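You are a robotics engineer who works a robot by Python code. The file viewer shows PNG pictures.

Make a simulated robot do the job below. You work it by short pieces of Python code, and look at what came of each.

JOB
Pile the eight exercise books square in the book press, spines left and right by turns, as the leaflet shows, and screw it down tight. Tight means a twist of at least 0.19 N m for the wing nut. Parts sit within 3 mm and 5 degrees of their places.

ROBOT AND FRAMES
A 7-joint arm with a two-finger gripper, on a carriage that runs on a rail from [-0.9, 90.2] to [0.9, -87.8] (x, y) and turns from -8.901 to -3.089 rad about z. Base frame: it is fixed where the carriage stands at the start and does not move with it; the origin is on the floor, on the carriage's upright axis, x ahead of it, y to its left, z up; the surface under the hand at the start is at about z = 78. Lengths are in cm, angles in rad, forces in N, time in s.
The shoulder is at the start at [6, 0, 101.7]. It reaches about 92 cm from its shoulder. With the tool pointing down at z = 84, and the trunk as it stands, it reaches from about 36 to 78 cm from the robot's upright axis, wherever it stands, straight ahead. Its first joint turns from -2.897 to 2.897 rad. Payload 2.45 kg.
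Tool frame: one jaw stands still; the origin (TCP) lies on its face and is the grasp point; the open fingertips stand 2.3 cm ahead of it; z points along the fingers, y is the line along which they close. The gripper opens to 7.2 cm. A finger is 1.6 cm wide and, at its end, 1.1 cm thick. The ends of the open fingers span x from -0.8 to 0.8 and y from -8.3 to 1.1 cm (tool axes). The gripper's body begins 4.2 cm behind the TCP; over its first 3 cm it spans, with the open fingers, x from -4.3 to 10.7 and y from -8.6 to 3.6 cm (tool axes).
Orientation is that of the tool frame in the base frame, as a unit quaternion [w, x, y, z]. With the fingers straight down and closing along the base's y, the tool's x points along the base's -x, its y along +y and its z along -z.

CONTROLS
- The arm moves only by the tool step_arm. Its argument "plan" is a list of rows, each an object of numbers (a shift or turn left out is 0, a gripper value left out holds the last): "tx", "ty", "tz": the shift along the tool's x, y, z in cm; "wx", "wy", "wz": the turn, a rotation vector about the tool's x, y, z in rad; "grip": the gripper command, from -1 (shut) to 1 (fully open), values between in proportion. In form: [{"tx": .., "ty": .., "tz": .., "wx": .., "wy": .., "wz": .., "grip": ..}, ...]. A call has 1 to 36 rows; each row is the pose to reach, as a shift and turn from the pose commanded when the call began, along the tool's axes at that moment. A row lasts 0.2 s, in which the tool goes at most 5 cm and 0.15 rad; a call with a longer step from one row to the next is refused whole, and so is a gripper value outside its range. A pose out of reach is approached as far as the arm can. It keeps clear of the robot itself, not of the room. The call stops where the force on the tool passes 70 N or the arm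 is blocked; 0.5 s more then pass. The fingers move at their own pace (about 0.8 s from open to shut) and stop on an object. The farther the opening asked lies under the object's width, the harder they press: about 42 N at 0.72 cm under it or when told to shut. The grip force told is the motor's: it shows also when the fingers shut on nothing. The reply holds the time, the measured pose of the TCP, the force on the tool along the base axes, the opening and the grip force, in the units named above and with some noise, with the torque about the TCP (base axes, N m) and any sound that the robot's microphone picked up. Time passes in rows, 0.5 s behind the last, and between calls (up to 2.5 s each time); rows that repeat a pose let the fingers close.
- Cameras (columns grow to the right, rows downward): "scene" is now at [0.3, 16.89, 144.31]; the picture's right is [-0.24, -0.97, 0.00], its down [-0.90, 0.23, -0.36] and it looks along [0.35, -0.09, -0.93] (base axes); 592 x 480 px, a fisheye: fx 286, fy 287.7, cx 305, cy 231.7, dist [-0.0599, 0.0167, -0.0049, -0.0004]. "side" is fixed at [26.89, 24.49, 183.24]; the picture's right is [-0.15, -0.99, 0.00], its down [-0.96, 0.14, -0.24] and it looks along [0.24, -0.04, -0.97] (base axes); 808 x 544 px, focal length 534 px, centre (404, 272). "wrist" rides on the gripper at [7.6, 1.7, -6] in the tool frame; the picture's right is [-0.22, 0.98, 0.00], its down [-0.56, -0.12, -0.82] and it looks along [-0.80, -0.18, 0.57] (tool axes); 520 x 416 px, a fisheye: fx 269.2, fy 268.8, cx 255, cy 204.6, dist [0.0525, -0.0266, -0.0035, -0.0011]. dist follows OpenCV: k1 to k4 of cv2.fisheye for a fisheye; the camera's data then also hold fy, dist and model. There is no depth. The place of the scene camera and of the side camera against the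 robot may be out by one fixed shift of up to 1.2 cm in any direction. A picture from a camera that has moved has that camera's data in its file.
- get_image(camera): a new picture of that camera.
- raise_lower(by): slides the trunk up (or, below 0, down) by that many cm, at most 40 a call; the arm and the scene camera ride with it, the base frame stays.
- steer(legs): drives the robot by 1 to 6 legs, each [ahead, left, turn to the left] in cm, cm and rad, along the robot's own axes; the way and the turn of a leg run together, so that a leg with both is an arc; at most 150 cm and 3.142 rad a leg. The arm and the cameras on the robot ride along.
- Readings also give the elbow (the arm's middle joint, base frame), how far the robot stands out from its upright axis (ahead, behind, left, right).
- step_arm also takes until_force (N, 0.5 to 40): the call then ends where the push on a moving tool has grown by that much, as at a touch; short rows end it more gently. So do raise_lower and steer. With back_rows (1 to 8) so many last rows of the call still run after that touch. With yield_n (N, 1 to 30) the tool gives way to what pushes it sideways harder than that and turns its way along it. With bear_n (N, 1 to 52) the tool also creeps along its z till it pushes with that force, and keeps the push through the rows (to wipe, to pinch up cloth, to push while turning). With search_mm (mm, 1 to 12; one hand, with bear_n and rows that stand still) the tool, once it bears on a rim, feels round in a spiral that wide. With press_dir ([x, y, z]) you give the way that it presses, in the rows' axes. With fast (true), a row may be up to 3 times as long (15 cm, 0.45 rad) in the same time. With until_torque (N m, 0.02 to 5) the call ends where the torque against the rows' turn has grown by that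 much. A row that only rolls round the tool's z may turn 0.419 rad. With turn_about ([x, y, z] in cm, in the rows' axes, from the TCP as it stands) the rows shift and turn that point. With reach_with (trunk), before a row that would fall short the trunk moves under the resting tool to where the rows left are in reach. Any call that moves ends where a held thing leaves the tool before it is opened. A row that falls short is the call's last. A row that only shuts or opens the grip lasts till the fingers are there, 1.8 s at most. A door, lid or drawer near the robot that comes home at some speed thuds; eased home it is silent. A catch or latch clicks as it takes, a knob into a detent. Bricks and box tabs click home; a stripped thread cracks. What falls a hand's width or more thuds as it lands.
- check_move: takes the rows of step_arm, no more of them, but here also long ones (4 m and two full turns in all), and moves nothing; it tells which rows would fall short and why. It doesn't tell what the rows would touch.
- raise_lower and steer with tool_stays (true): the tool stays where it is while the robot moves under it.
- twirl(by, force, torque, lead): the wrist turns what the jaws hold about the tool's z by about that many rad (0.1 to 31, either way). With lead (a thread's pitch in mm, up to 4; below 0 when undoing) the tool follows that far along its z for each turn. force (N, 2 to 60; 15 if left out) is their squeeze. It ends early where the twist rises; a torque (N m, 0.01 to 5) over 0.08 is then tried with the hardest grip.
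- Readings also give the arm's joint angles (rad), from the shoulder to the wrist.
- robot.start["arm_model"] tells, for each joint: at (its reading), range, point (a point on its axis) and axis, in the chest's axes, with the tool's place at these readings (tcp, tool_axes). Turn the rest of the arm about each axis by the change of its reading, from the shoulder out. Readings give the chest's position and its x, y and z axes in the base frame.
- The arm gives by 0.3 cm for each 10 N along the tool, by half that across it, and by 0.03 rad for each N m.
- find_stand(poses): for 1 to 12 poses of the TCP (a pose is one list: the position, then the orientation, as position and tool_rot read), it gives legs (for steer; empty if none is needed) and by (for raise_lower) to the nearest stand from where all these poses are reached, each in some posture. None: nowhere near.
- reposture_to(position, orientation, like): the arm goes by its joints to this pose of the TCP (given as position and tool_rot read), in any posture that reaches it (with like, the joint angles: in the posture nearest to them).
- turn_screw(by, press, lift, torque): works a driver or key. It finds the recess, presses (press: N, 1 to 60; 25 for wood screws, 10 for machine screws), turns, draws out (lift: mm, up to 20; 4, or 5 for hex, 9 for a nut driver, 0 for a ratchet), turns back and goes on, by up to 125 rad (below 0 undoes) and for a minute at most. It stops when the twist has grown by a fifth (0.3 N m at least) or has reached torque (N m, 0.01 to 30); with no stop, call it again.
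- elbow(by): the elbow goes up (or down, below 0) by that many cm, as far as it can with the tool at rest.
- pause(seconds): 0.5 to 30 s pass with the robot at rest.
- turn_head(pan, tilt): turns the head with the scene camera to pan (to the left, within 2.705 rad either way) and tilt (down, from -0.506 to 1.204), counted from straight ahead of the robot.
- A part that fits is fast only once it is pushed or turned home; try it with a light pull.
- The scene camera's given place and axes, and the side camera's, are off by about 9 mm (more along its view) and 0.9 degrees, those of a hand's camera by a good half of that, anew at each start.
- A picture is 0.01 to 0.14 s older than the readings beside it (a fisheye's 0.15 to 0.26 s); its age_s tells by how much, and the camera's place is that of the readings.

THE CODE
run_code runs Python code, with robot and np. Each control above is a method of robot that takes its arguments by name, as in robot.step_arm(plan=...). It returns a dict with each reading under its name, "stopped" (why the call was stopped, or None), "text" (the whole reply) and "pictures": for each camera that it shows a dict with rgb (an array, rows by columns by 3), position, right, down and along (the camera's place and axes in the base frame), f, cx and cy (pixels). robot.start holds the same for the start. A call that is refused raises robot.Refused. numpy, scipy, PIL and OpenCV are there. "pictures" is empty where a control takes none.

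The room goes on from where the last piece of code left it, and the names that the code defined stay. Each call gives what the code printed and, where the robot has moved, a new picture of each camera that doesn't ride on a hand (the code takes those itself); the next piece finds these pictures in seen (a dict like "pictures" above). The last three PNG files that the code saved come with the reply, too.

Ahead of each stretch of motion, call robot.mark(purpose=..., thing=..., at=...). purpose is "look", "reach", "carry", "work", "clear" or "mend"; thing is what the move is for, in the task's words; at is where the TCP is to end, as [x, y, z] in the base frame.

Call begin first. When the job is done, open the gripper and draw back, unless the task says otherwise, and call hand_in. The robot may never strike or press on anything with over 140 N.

Request:
begin()

```text
The code runs in /workdir/runs/start0.
t: 0.0
position: [50.56, -5.06, 107.97]
tool_rot: [0.0, 0.0, 1.0, 0.0]
wrist_force: [-0.6, 0.3, 0.1]
ft_torque: [-0.05, 0.02, 0.02]
gripper_width: 7.21
gripper_force: 0.0
joint angles: [0.028, 0.286, -0.106, 1.827, -0.297, 1.208, -0.482]
elbow: [21.26, -0.55, 139.58]
trunk travel left (down, up): [-50.0, 9.0]
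robot x, y, heading: [0.12, -0.26, 0.0]
stands out: [56.6, 22.8, 111.3, 108.9]
chest position: [-0.06, -0.03, 101.81]
chest axes: [[1.0, 0.0, 0.0], [0.0, 1.0, 0.0], [0.0, 0.0, 1.0]]
head pan, tilt: [-0.244, 1.201]
at 0 s; pictures: scene, side
```

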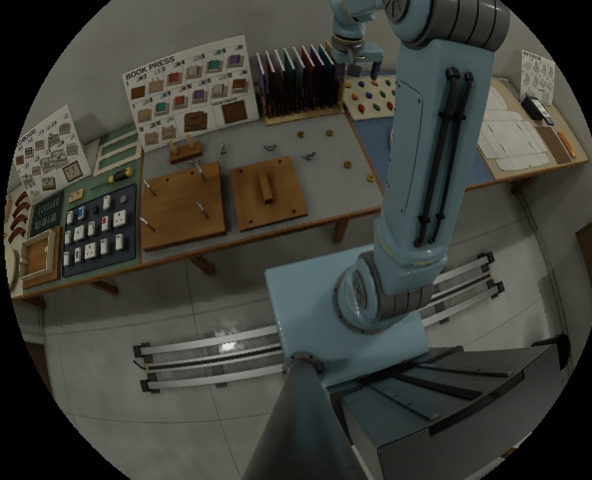

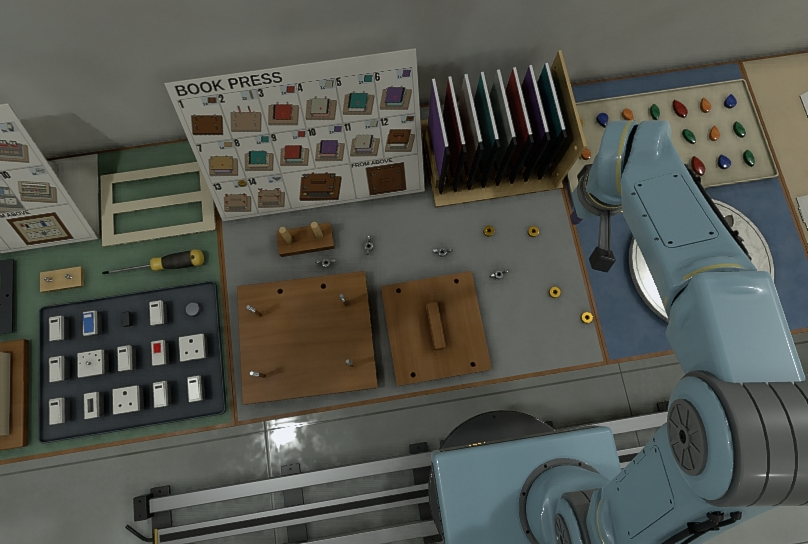

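```python
from PIL import Image
import cv2, json
print(robot.start.keys())
print({k:v for k,v in robot.start.items() if k not in ('pictures','text')})
for k,p in robot.start['pictures'].items():
    print(k,{kk:vv for kk,vv in p.items() if kk!='rgb'})
def crop(rgb,box,s,name):
    im=Image.fromarray(rgb).crop(box); im=im.resize((int(im.width*s),int(im.height*s)),Image.LANCZOS); im.save(name); return im
S=robot.start['pictures']['side']['rgb']
crop(S,(155,40,435,230),5,'a.png')
crop(S,(220,200,620,420),3.5,'b.png')
crop(S,(410,40,620,220),6,'c.png')
```

```text
dict_keys(['stopped', 'text', 't', 'position', 'tool_rot', 'wrist_force', 'ft_torque', 'gripper_width', 'gripper_force', 'joint angles', 'elbow', 'trunk travel left (down, up)', 'robot x, y, heading', 'stands out', 'chest position', 'chest axes', 'head pan, tilt', 'pictures', 'arm_model'])
{'stopped': None, 't': 0.0, 'position': [50.56, -5.06, 107.97], 'tool_rot': [0.0, 0.0, 1.0, 0.0], 'wrist_force': [-0.6, 0.3, 0.1], 'ft_torque': [-0.05, 0.02, 0.02], 'gripper_width': 7.21, 'gripper_force': 0.0, 'joint angles': [0.028, 0.286, -0.106, 1.827, -0.297, 1.208, -0.482], 'elbow': [21.26, -0.55, 139.58], 'trunk travel left (down, up)': [-50.0, 9.0], 'robot x, y, heading': [0.12, -0.26, 0.0], 'stands out': [56.6, 22.8, 111.3, 108.9], 'chest position': [-0.06, -0.03, 101.81], 'chest axes': [[1.0, 0.0, 0.0], [0.0, 1.0, 0.0], [0.0, 0.0, 1.0]], 'head pan, tilt': [-0.244, 1.201], 'arm_model': {'at': [0.0281, 0.28676, -0.10734, 1.82771, -0.29688, 1.20864, -0.48206], 'range': [[-2.86234, 2.86234], [-1.46608, 2.05949], [-2.56563, 2.56563], [0.03491, 2.56563], [-2.86234, 2.86234], [-2.86234, 2.86234], [-3.00197, 3.00197]], 'point': [[6.0, 0.0, -16.84], [6.0, 0.0, 0.0], [9.44, -0.1, 11.68], [21.11, -0.83, 37.85], [31.87, -2.32, 35.78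], [50.54, -5.13, 24.42], [50.55, -5.12, 17.42]], 'axis': [[0.0, 0.0, -1.0], [0.0282, 0.9996, 0.0], [0.2827, -0.008, 0.9592], [0.1306, 0.991, -0.0303], [0.8472, -0.1275, -0.5157], [0.4015, 0.7674, -0.5], [0.0001, 0.0002, -1.0]], 'slides': [False, False, False, False, False, False, False], 'tcp': [50.55, -5.12, 6.26], 'tool_axes': [[-1.0, -0.0001, -0.0001], [-0.0001, 1.0, 0.0002], [0.0001, 0.0002, -1.0]]}}
scene {'position': array([  0.3 ,  16.89, 144.31]), 'right': array([-0.242 , -0.9703,  0.    ]), 'down': array([-0.9043,  0.2256, -0.3624]), 'along': array([ 0.3516, -0.0877, -0.932 ]), 'f': 286.0, 'cx': 305.0, 'cy': 231.7, 'fy': 287.7, 'dist': array([-0.0599,  0.0167, -0.0049, -0.0004]), 'model': 'fisheye', 'age_s': 0.222}
wrist {'position': array([ 42.96,  -3.45, 113.9 ]), 'right': array([ 2.174e-01,  9.761e-01, -3.000e-04]), 'down': array([ 0.56  , -0.1245,  0.8191]), 'along': array([ 0.7994, -0.1782, -0.5737]), 'f': 269.2, 'cx': 255.0, 'cy': 204.6, 'fy': 268.8, 'dist': array([ 0.0525, -0.0266, -0.0035, -0.0011]), 'model': 'fisheye', 'age_s': 0.22}
side {'position': array([ 26.89,  24.49, 183.24]), 'right': array([-0.1478, -0.989 ,  0.    ]), 'down': array([-0.9599,  0.1434, -0.241 ]), 'along': array([ 0.2383, -0.0356, -0.9705]), 'f': 534.3, 'cx': 404.0, 'cy': 272.0, 'age_s': 0.107}
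at 0 s; pictures: a.png, b.png, c.png
```

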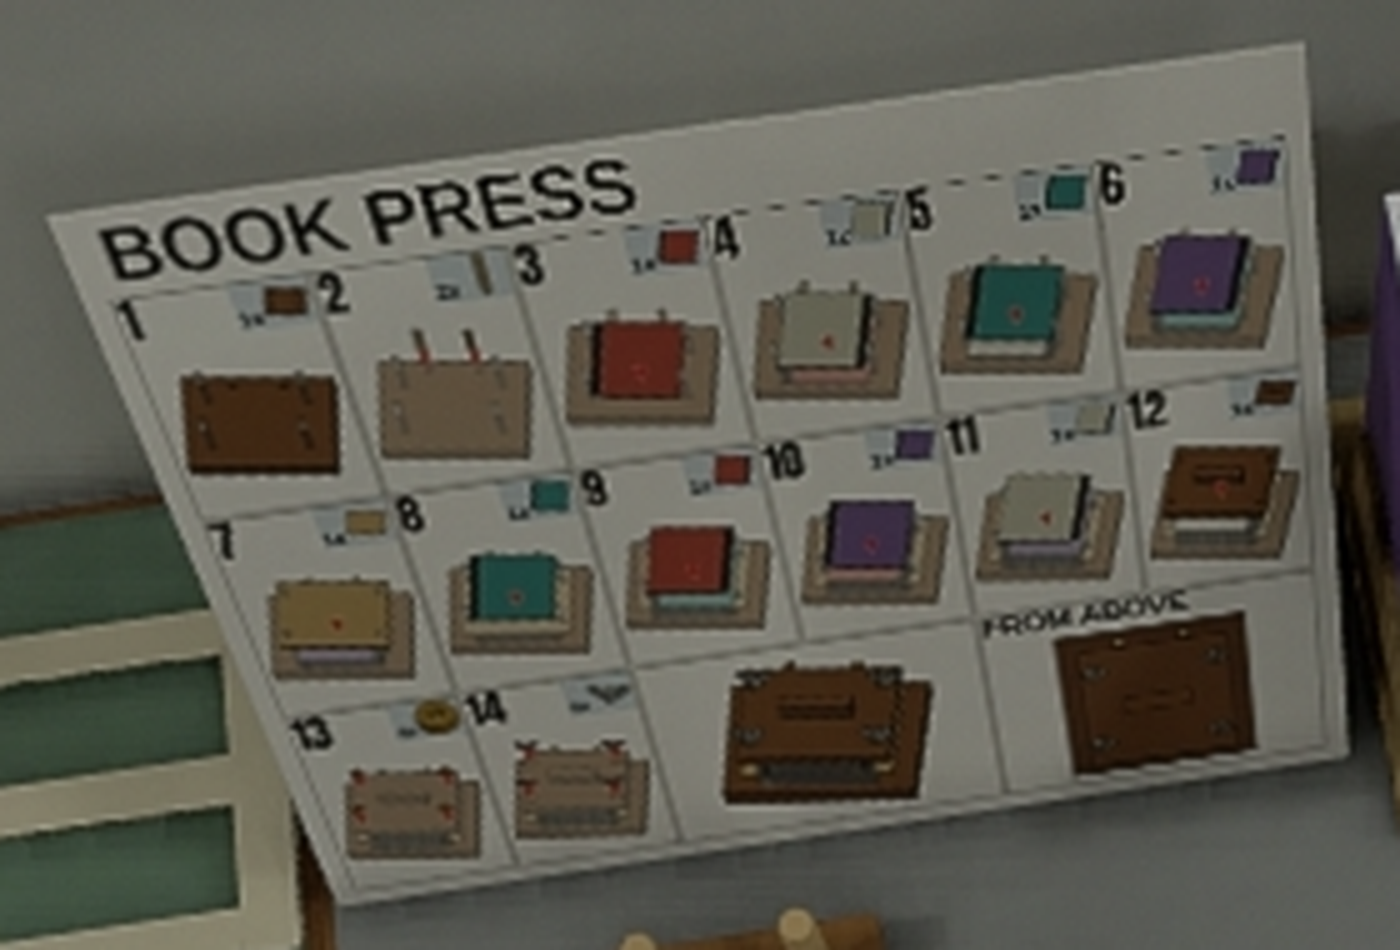

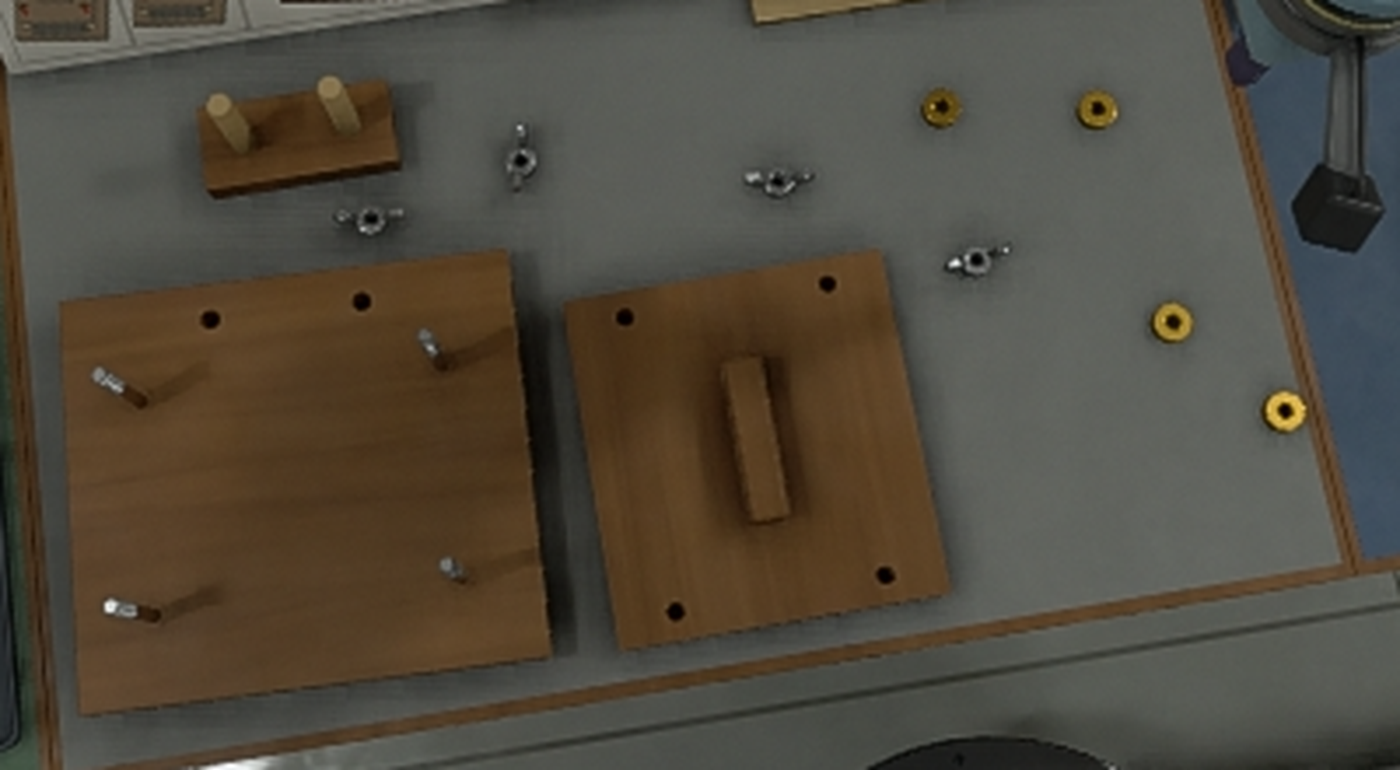

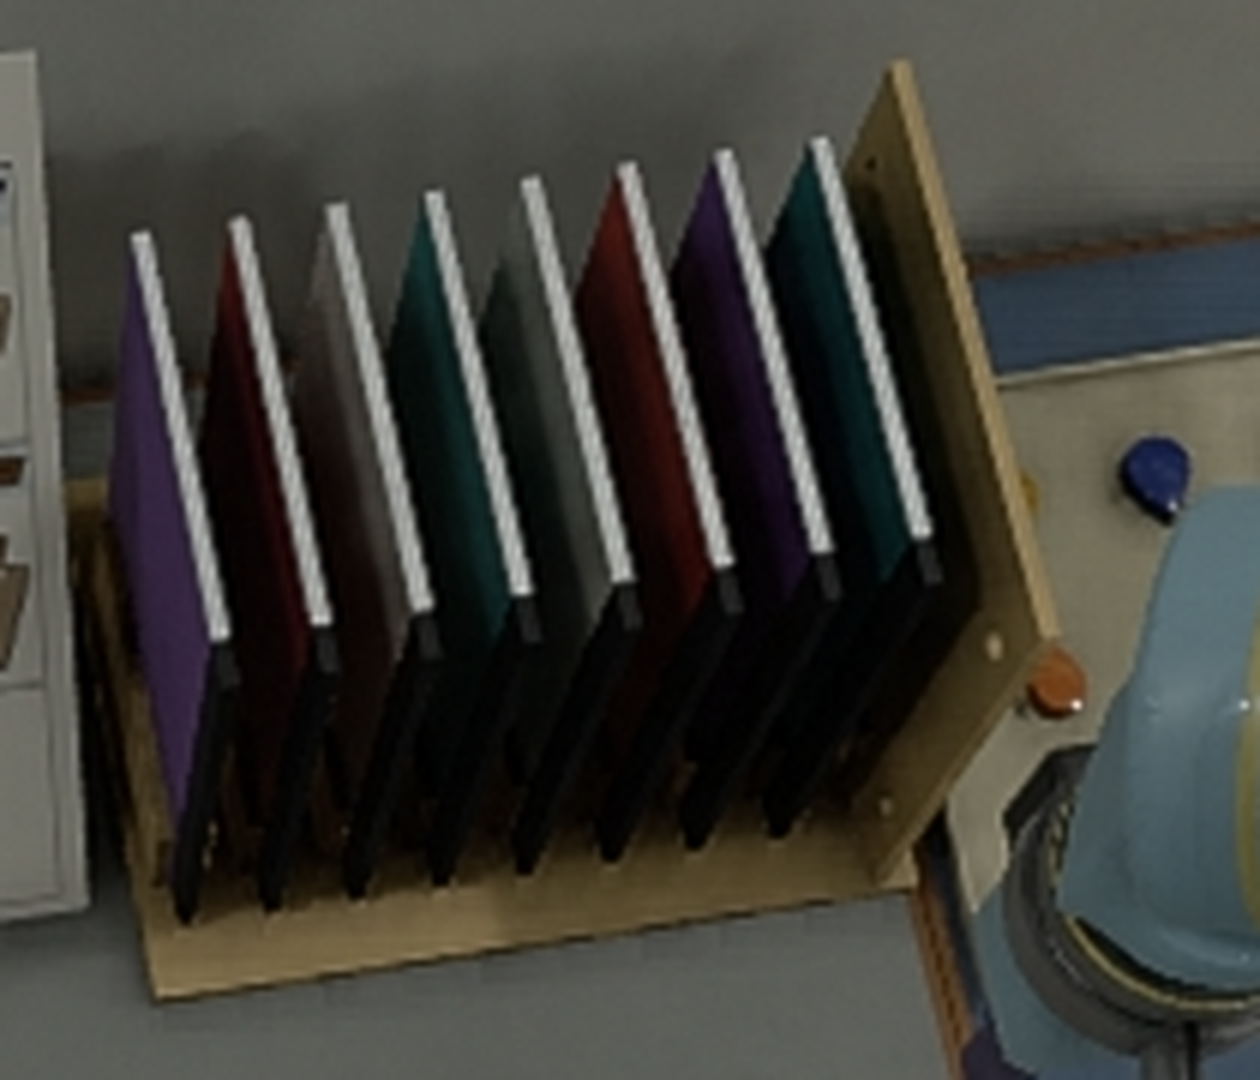

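```python
def getp(cam):
    r=robot.get_image(camera=cam)
    return r['pictures'][cam]
def avg(cam,n=8):
    ps=[getp(cam) for _ in range(n)]
    p=dict(ps[-1]); p['rgb']=np.clip(np.mean([q['rgb'].astype(float) for q in ps],0),0,255).astype(np.uint8); p['f32']=np.mean([q['rgb'].astype(float) for q in ps],0)
    return p
r=robot.get_image(camera='side'); print(r.keys(), r['text'])
side0=avg('side',10); scene0=avg('scene',10); wrist0=avg('wrist',6)
def gam(rgb,g=0.7):
    return (255*(np.clip(rgb,0,255)/255.)**g).astype(np.uint8)
crop(gam(side0['f32']),(155,40,435,230),5,'a.png')
crop(gam(scene0['f32']),(110,25,400,250),4.5,'b.png')
crop(gam(wrist0['f32']),(0,0,520,416),2,'c.png')
```

```text
dict_keys(['stopped', 'text', 'taken', 'pictures']) taken
at 0 s; pictures: a.png, b.png, c.png
```

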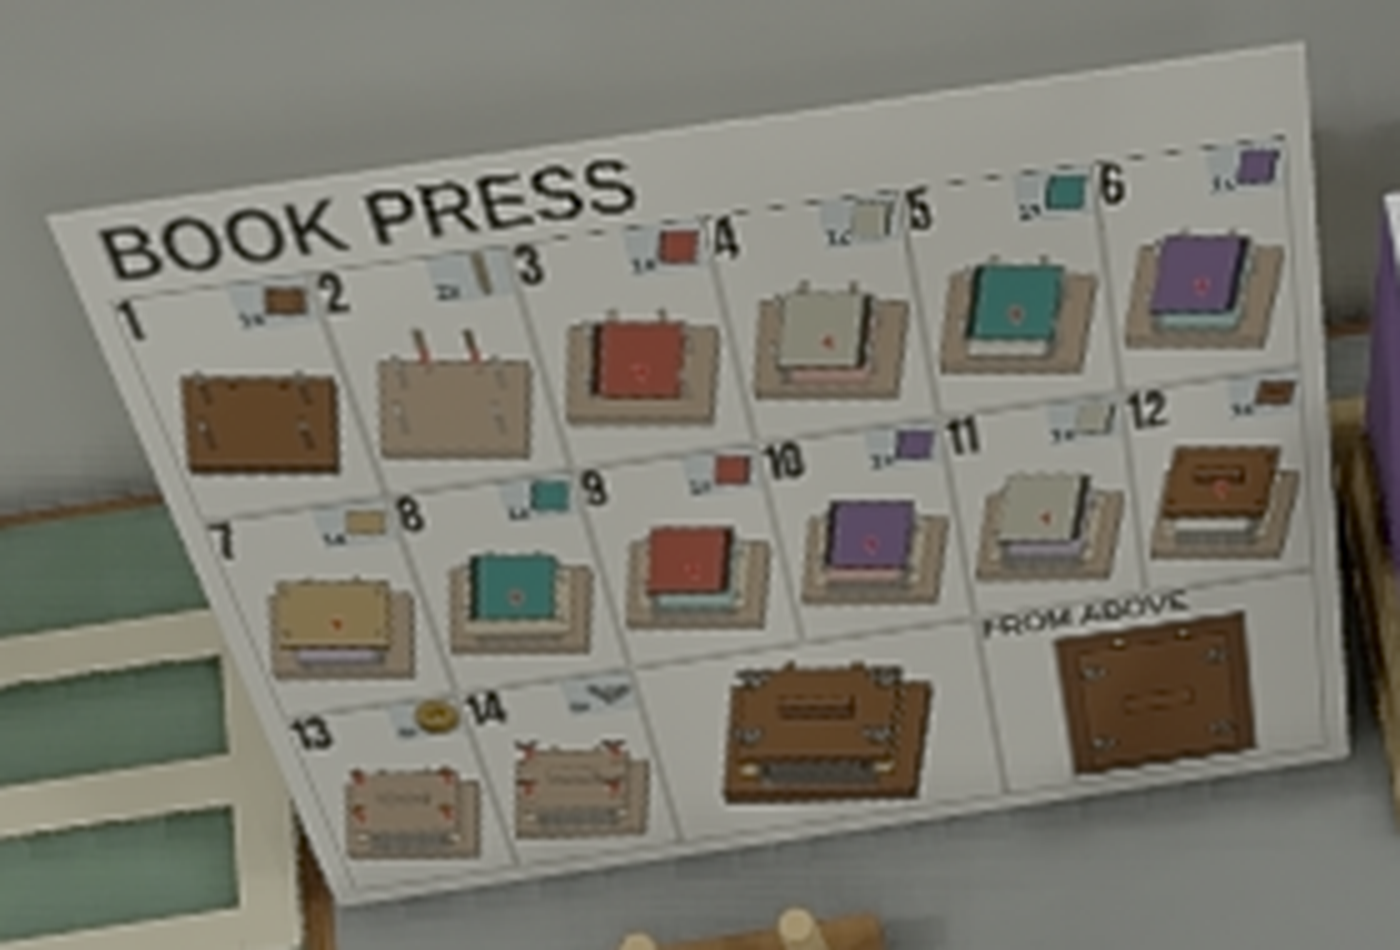

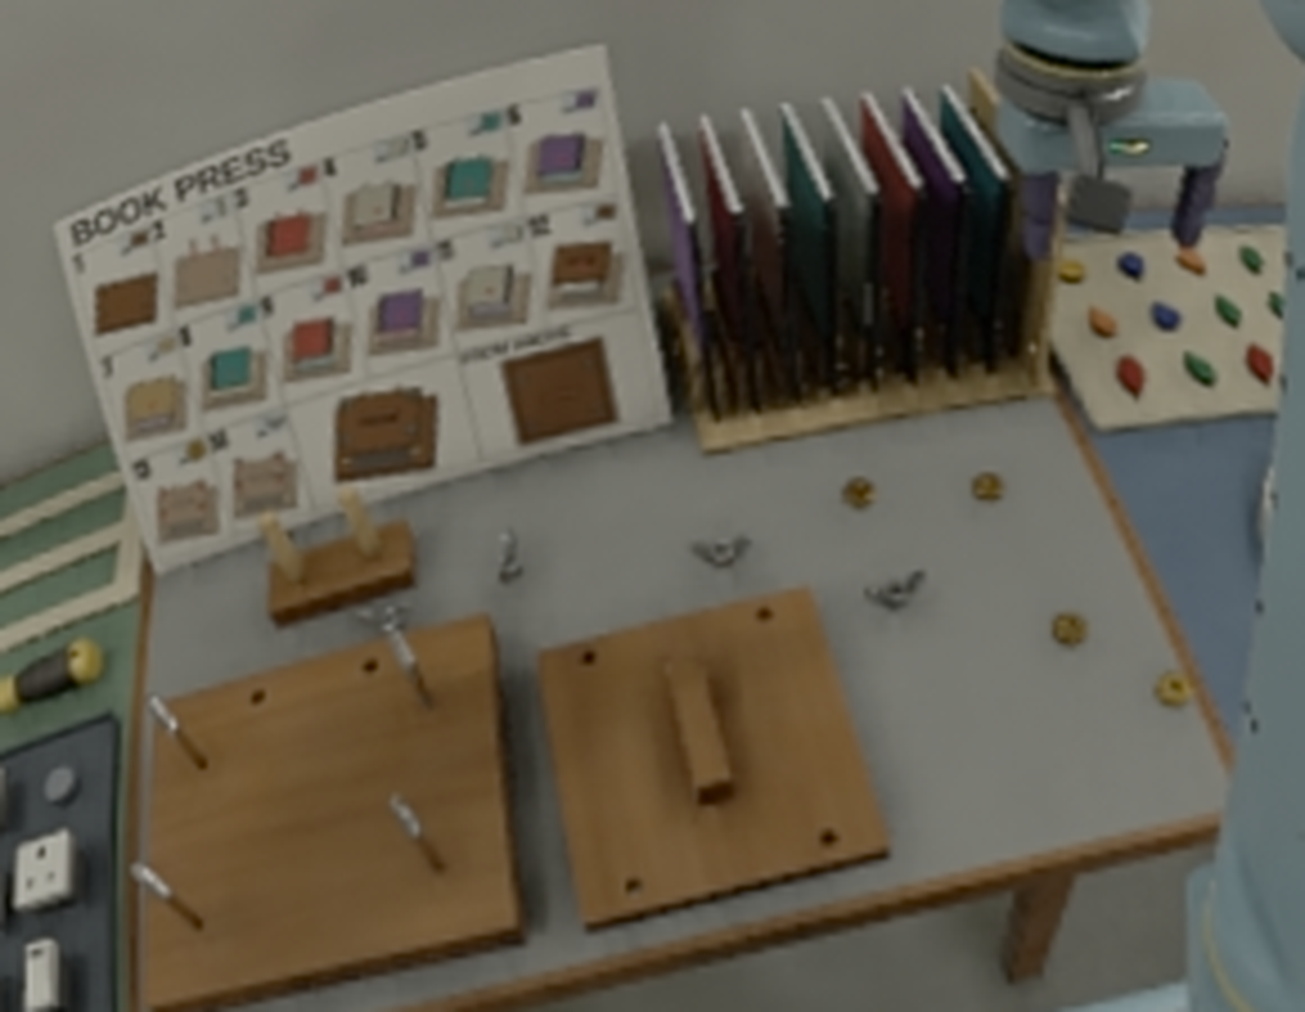

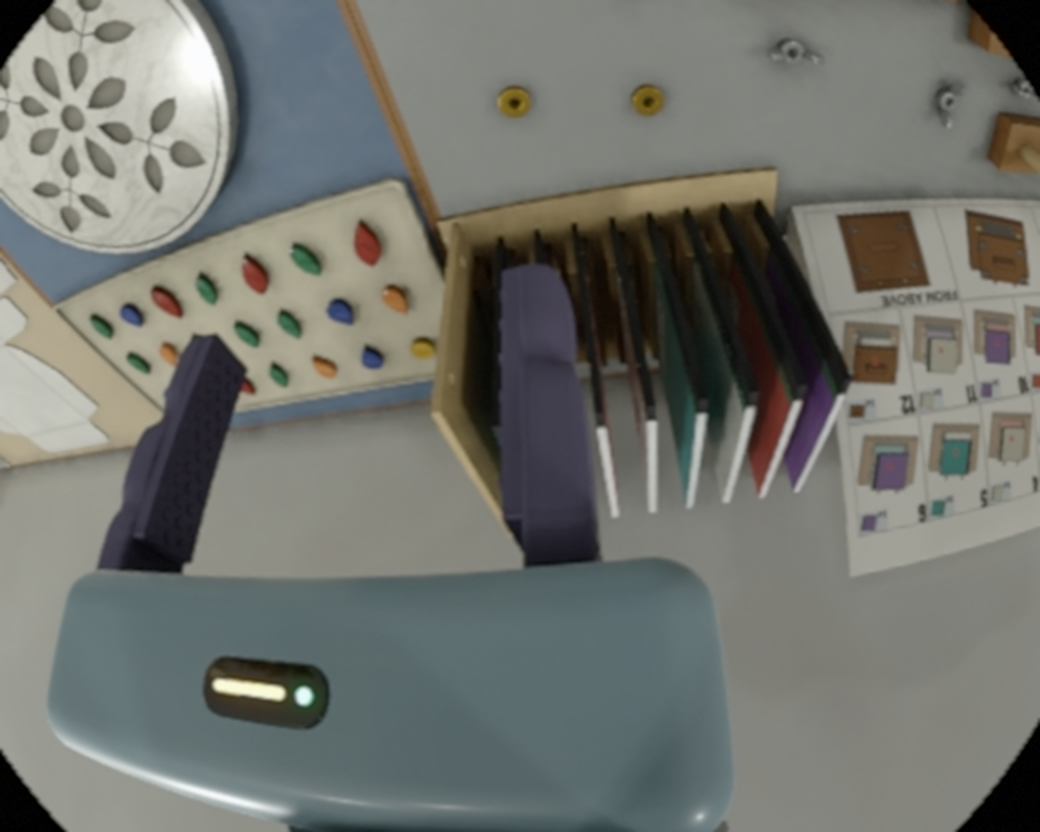

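```python
lib = r'''
import numpy as np, cv2
from PIL import Image, ImageDraw
from scipy.spatial.transform import Rotation as Rot
from scipy.optimize import least_squares
def camR(p):
    R=np.array([p['right'],p['down'],p['along']],float)
    u,s,vt=np.linalg.svd(R); return u@vt
def proj(p,X):
    X=np.atleast_2d(np.array(X,float)); c=(X-np.array(p['position']))@camR(p).T
    if p.get('model')=='fisheye':
        r=np.hypot(c[:,0],c[:,1]); th=np.arctan2(r,c[:,2]); k=p['dist']
        td=th*(1+k[0]*th**2+k[1]*th**4+k[2]*th**6+k[3]*th**8); s=td/np.maximum(r,1e-12)
        return np.c_[p['cx']+p['f']*c[:,0]*s, p['cy']+p['fy']*c[:,1]*s]
    return np.c_[p['cx']+p['f']*c[:,0]/c[:,2], p['cy']+p['f']*c[:,1]/c[:,2]]
def ray(p,uv):
    u,v=uv
    if p.get('model')=='fisheye':
        x=(u-p['cx'])/p['f']; y=(v-p['cy'])/p['fy']; td=np.hypot(x,y); k=p['dist']; th=td
        for _ in range(30):
            f=th*(1+k[0]*th**2+k[1]*th**4+k[2]*th**6+k[3]*th**8)-td
            d=1+3*k[0]*th**2+5*k[1]*th**4+7*k[2]*th**6+9*k[3]*th**8; th-=f/d
        c=np.array([x/max(td,1e-12)*np.sin(th),y/max(td,1e-12)*np.sin(th),np.cos(th)])
    else:
        c=np.array([(u-p['cx'])/p['f'],(v-p['cy'])/p['f'],1.]); c/=np.linalg.norm(c)
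    return camR(p).T@c
def onz(p,uv,z):
    d=ray(p,uv); o=np.array(p['position'],float); return o+d*(z-o[2])/d[2]
def tri(obs):
    A=np.zeros((3,3)); b=np.zeros(3)
    for p,uv in obs:
        d=ray(p,uv); M=np.eye(3)-np.outer(d,d); A+=M; b+=M@np.array(p['position'])
    X=np.linalg.solve(A,b)
    return X,[np.round(proj(p,X)[0]-uv,1) for p,uv in obs]
def gam(rgb,g=0.7):
    return (255*(np.clip(rgb,0,255)/255.)**g).astype(np.uint8)
def zoom(p,box,s,name,g=0.7,step=10,pts=None,lines=None,grid=True):
    rgb=p['rgb'] if isinstance(p,dict) else p
    im=Image.fromarray(gam(rgb,g)).crop(box); im=im.resize((int(im.width*s),int(im.height*s)),Image.BICUBIC)
    d=ImageDraw.Draw(im)
    T=lambda u,v:((u-box[0]+.5)*s,(v-box[1]+.5)*s)
    if grid:
        for u in range((box[0]//step+1)*step,box[2],step):
            x=T(u,0)[0]; d.line([x,0,x,8],fill=(255,255,0)); d.text((x-8,9),str(u),fill=(255,255,0))
        for v in range((box[1]//step+1)*step,box[3],step):
            y=T(0,v)[1]; d.line([0,y,8,y],fill=(255,255,0)); d.text((10,y-5),str(v),fill=(255,255,0))
    if pts is not None:
        for u,v in pts:
            x,y=T(u,v); d.line([x-5,y,x+5,y],fill=(255,0,0)); d.line([x,y-5,x,y+5],fill=(255,0,0))
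    if lines is not None:
        for L in lines:
            d.line([T(u,v) for u,v in L],fill=(0,255,0))
    im.save(name); return im
def unz(box,s,x,y): return np.array([box[0]+x/s-.5, box[1]+y/s-.5])
def q2R(q): return Rot.from_quat([q[1],q[2],q[3],q[0]]).as_matrix()
def R2q(R):
    q=Rot.from_matrix(R).as_quat(); return [float(q[3]),float(q[0]),float(q[1]),float(q[2])]
'''
open('lib.py','w').write(lib); exec(lib)
side0=robot.start['pictures']['side']; scene0=robot.start['pictures']['scene']; wrist0=robot.start['pictures']['wrist']
zoom(side0,(225,210,405,415),6,'a.png')
zoom(scene0,(130,125,250,260),9,'b.png')
zoom(side0,(370,210,610,400),6,'c.png')
```

```text
at 0 s; pictures: a.png, b.png, c.png
```

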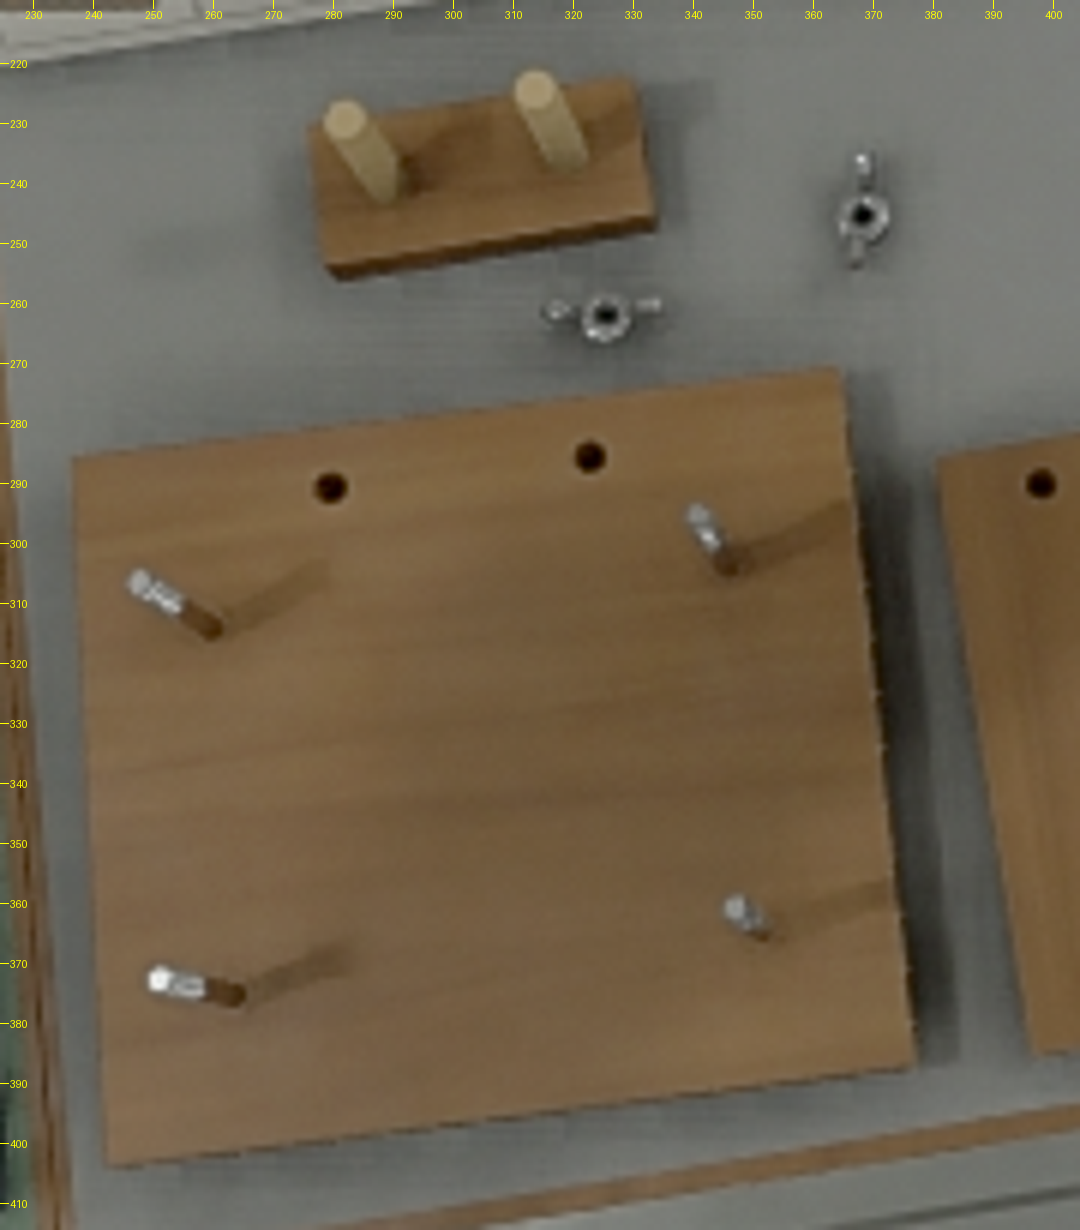

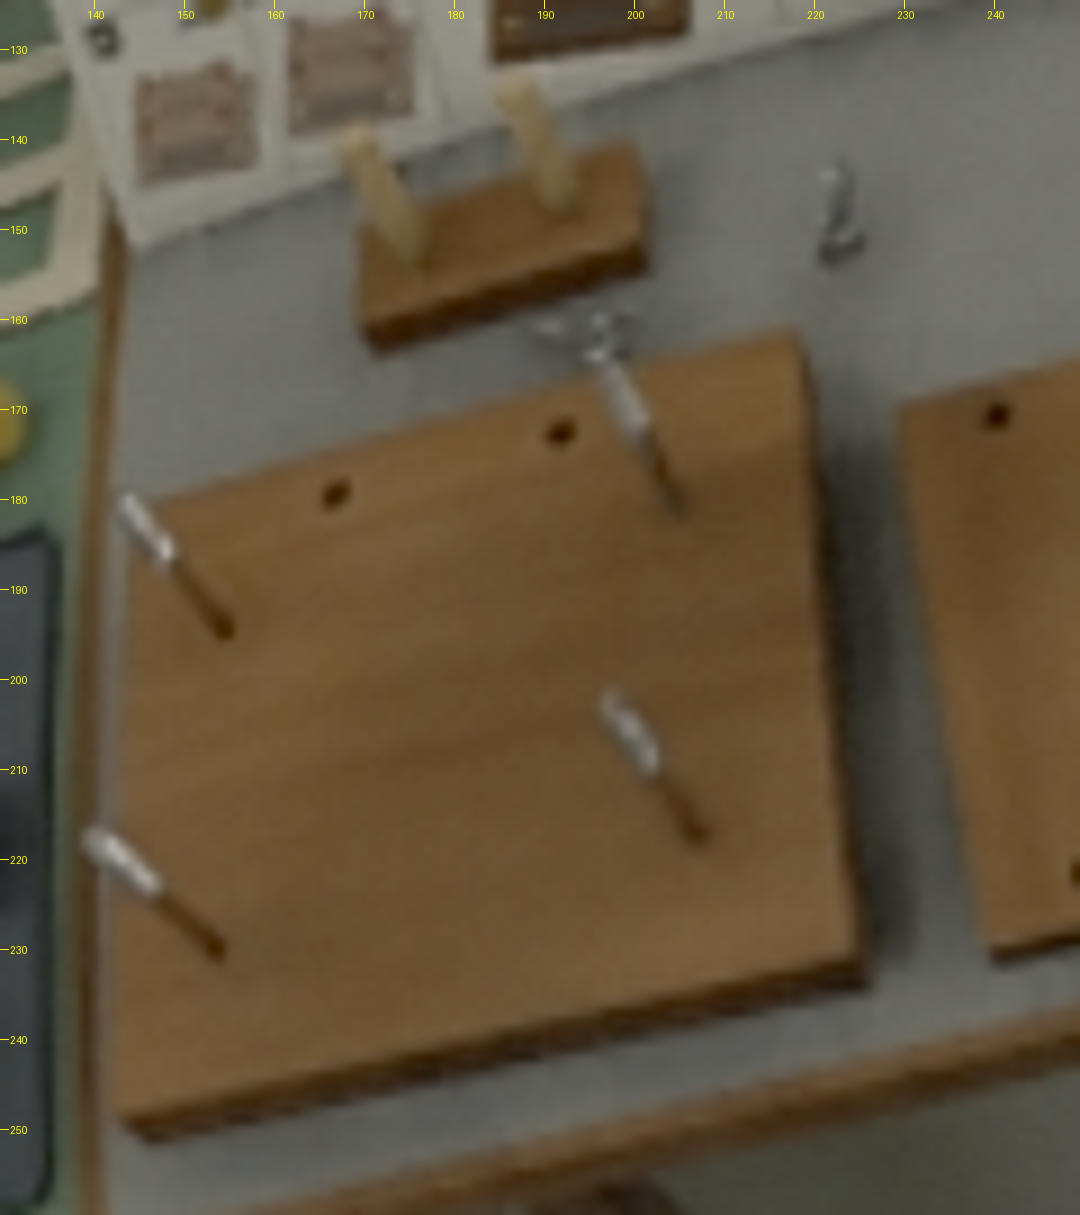

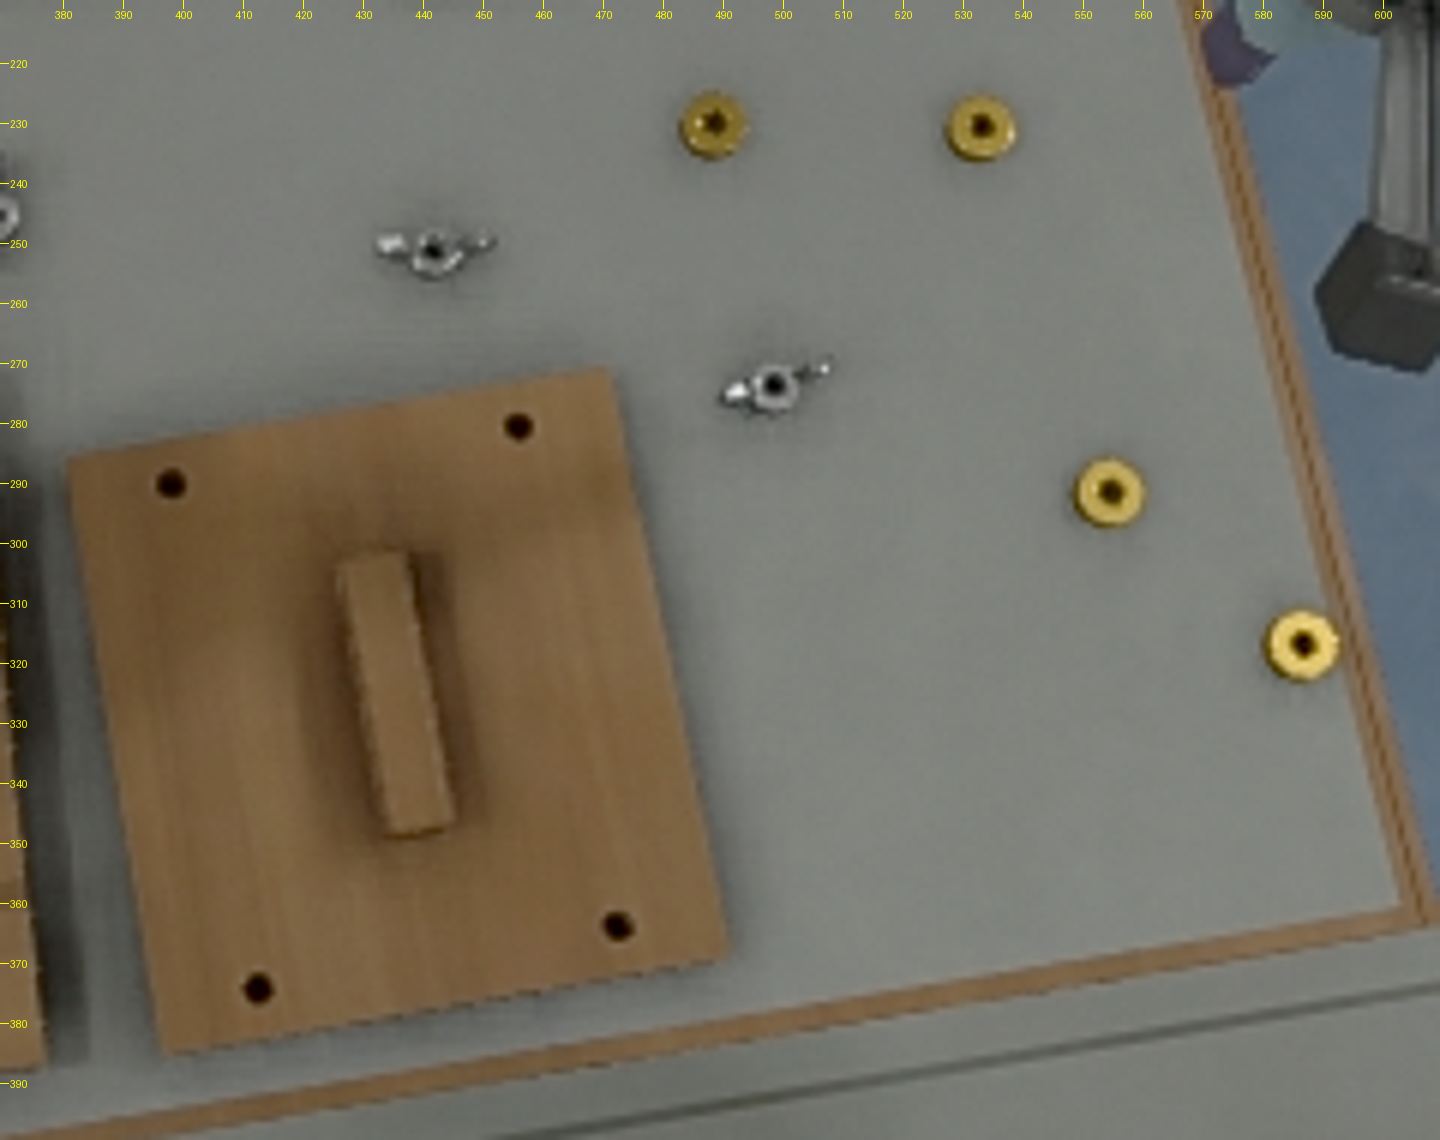

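```python
zoom(scene0,(220,115,390,240),8,'a.png')
zoom(scene0,(245,30,405,135),8,'b.png',g=0.55)
zoom(wrist0,(200,0,520,270),4.5,'c.png',g=0.6)
```

```text
at 0 s; pictures: a.png, b.png, c.png
```

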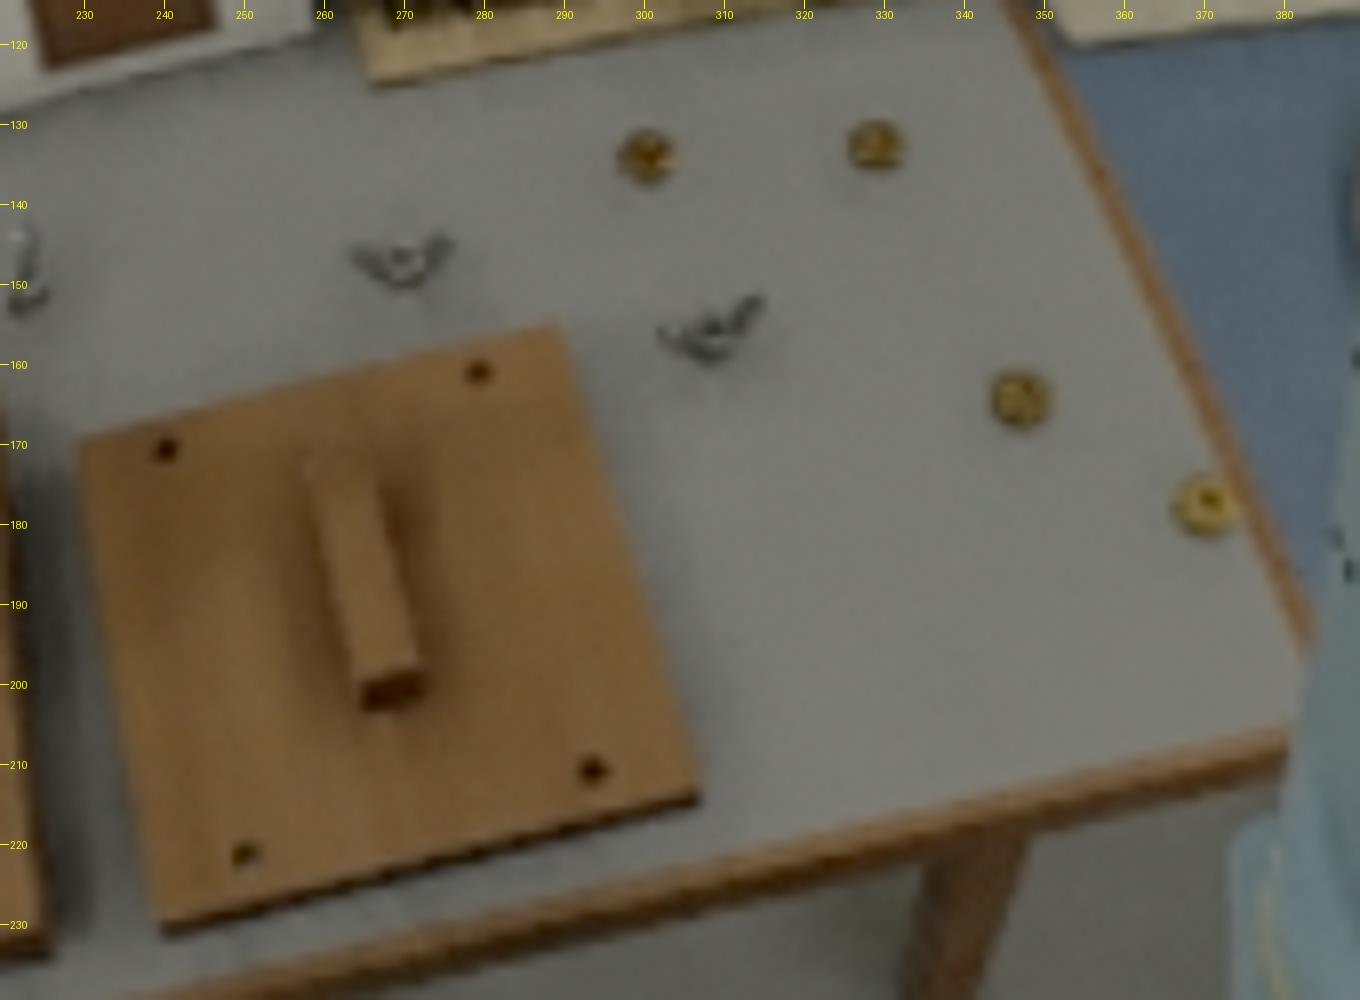

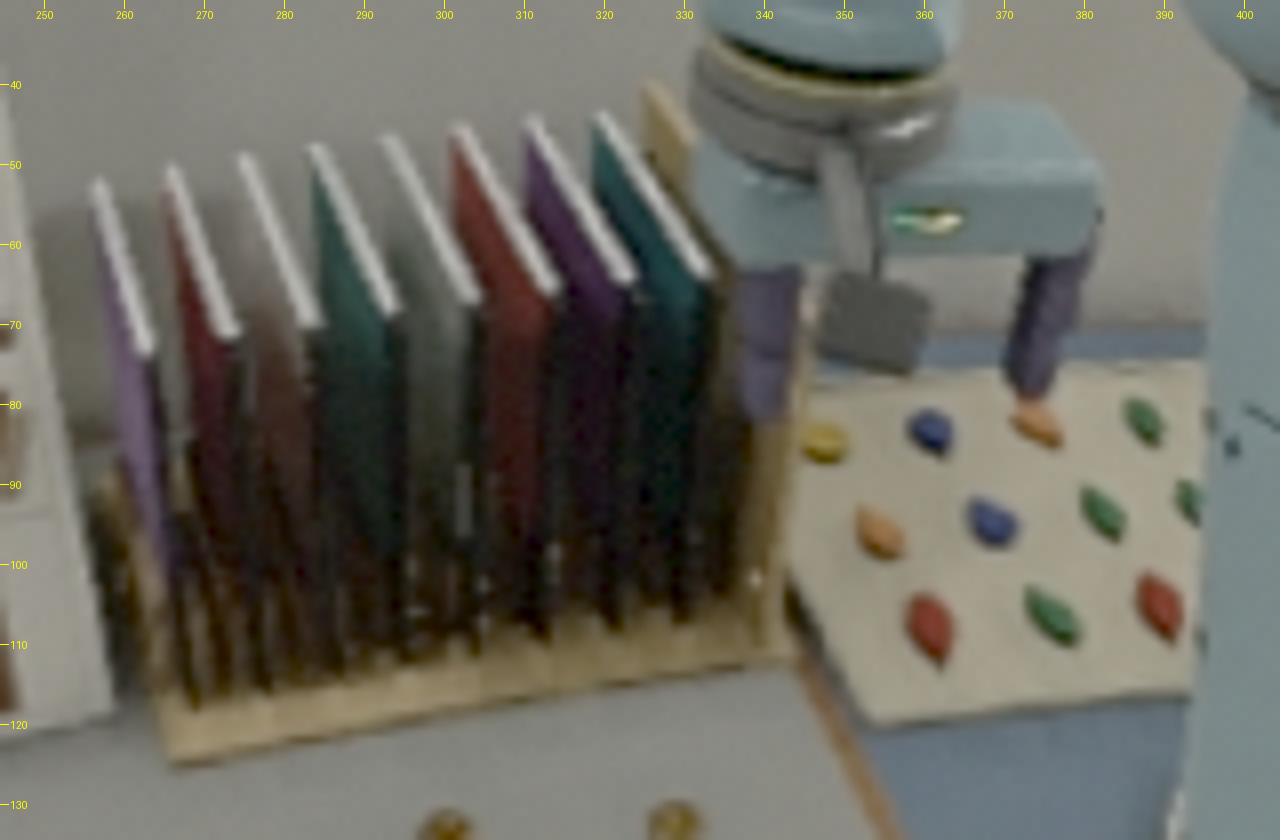

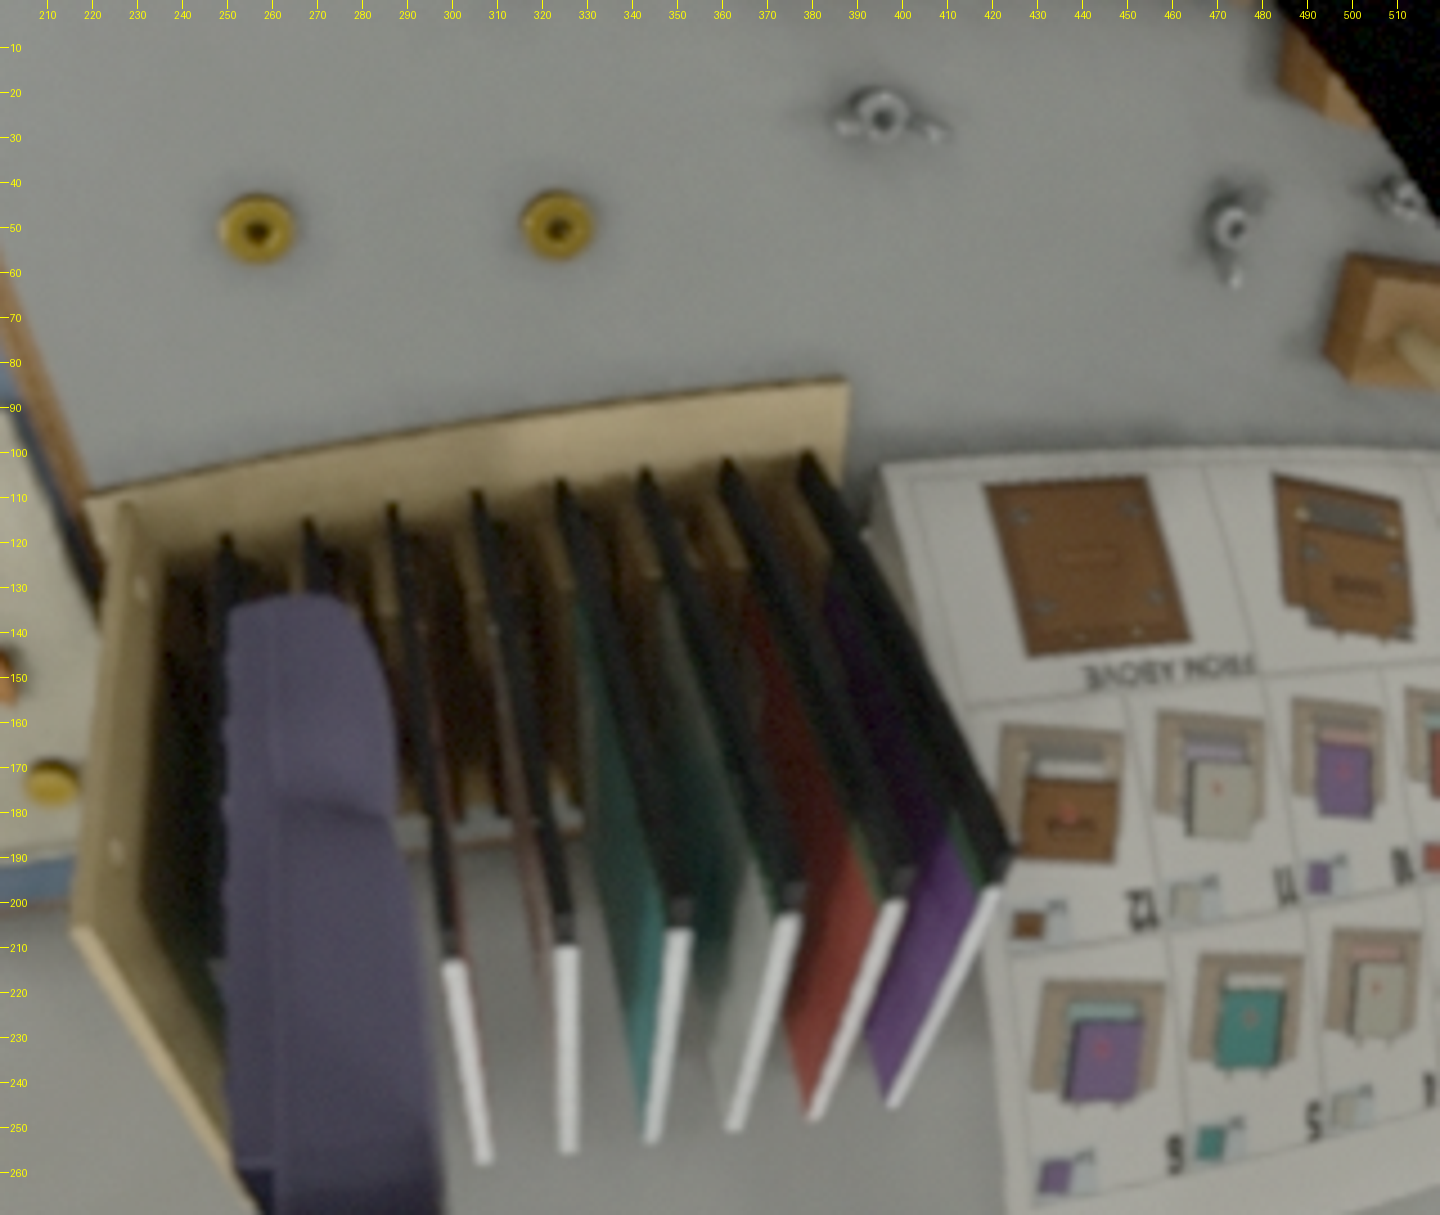

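```python
zoom(side0,(415,40,630,235),6.5,'a.png',g=0.5)
zoom(wrist0,(0,0,260,270),4.5,'b.png',g=0.6)
zoom(side0,(560,70,800,300),5,'c.png',g=0.6)
```

```text
at 0 s; pictures: a.png, b.png, c.png
```

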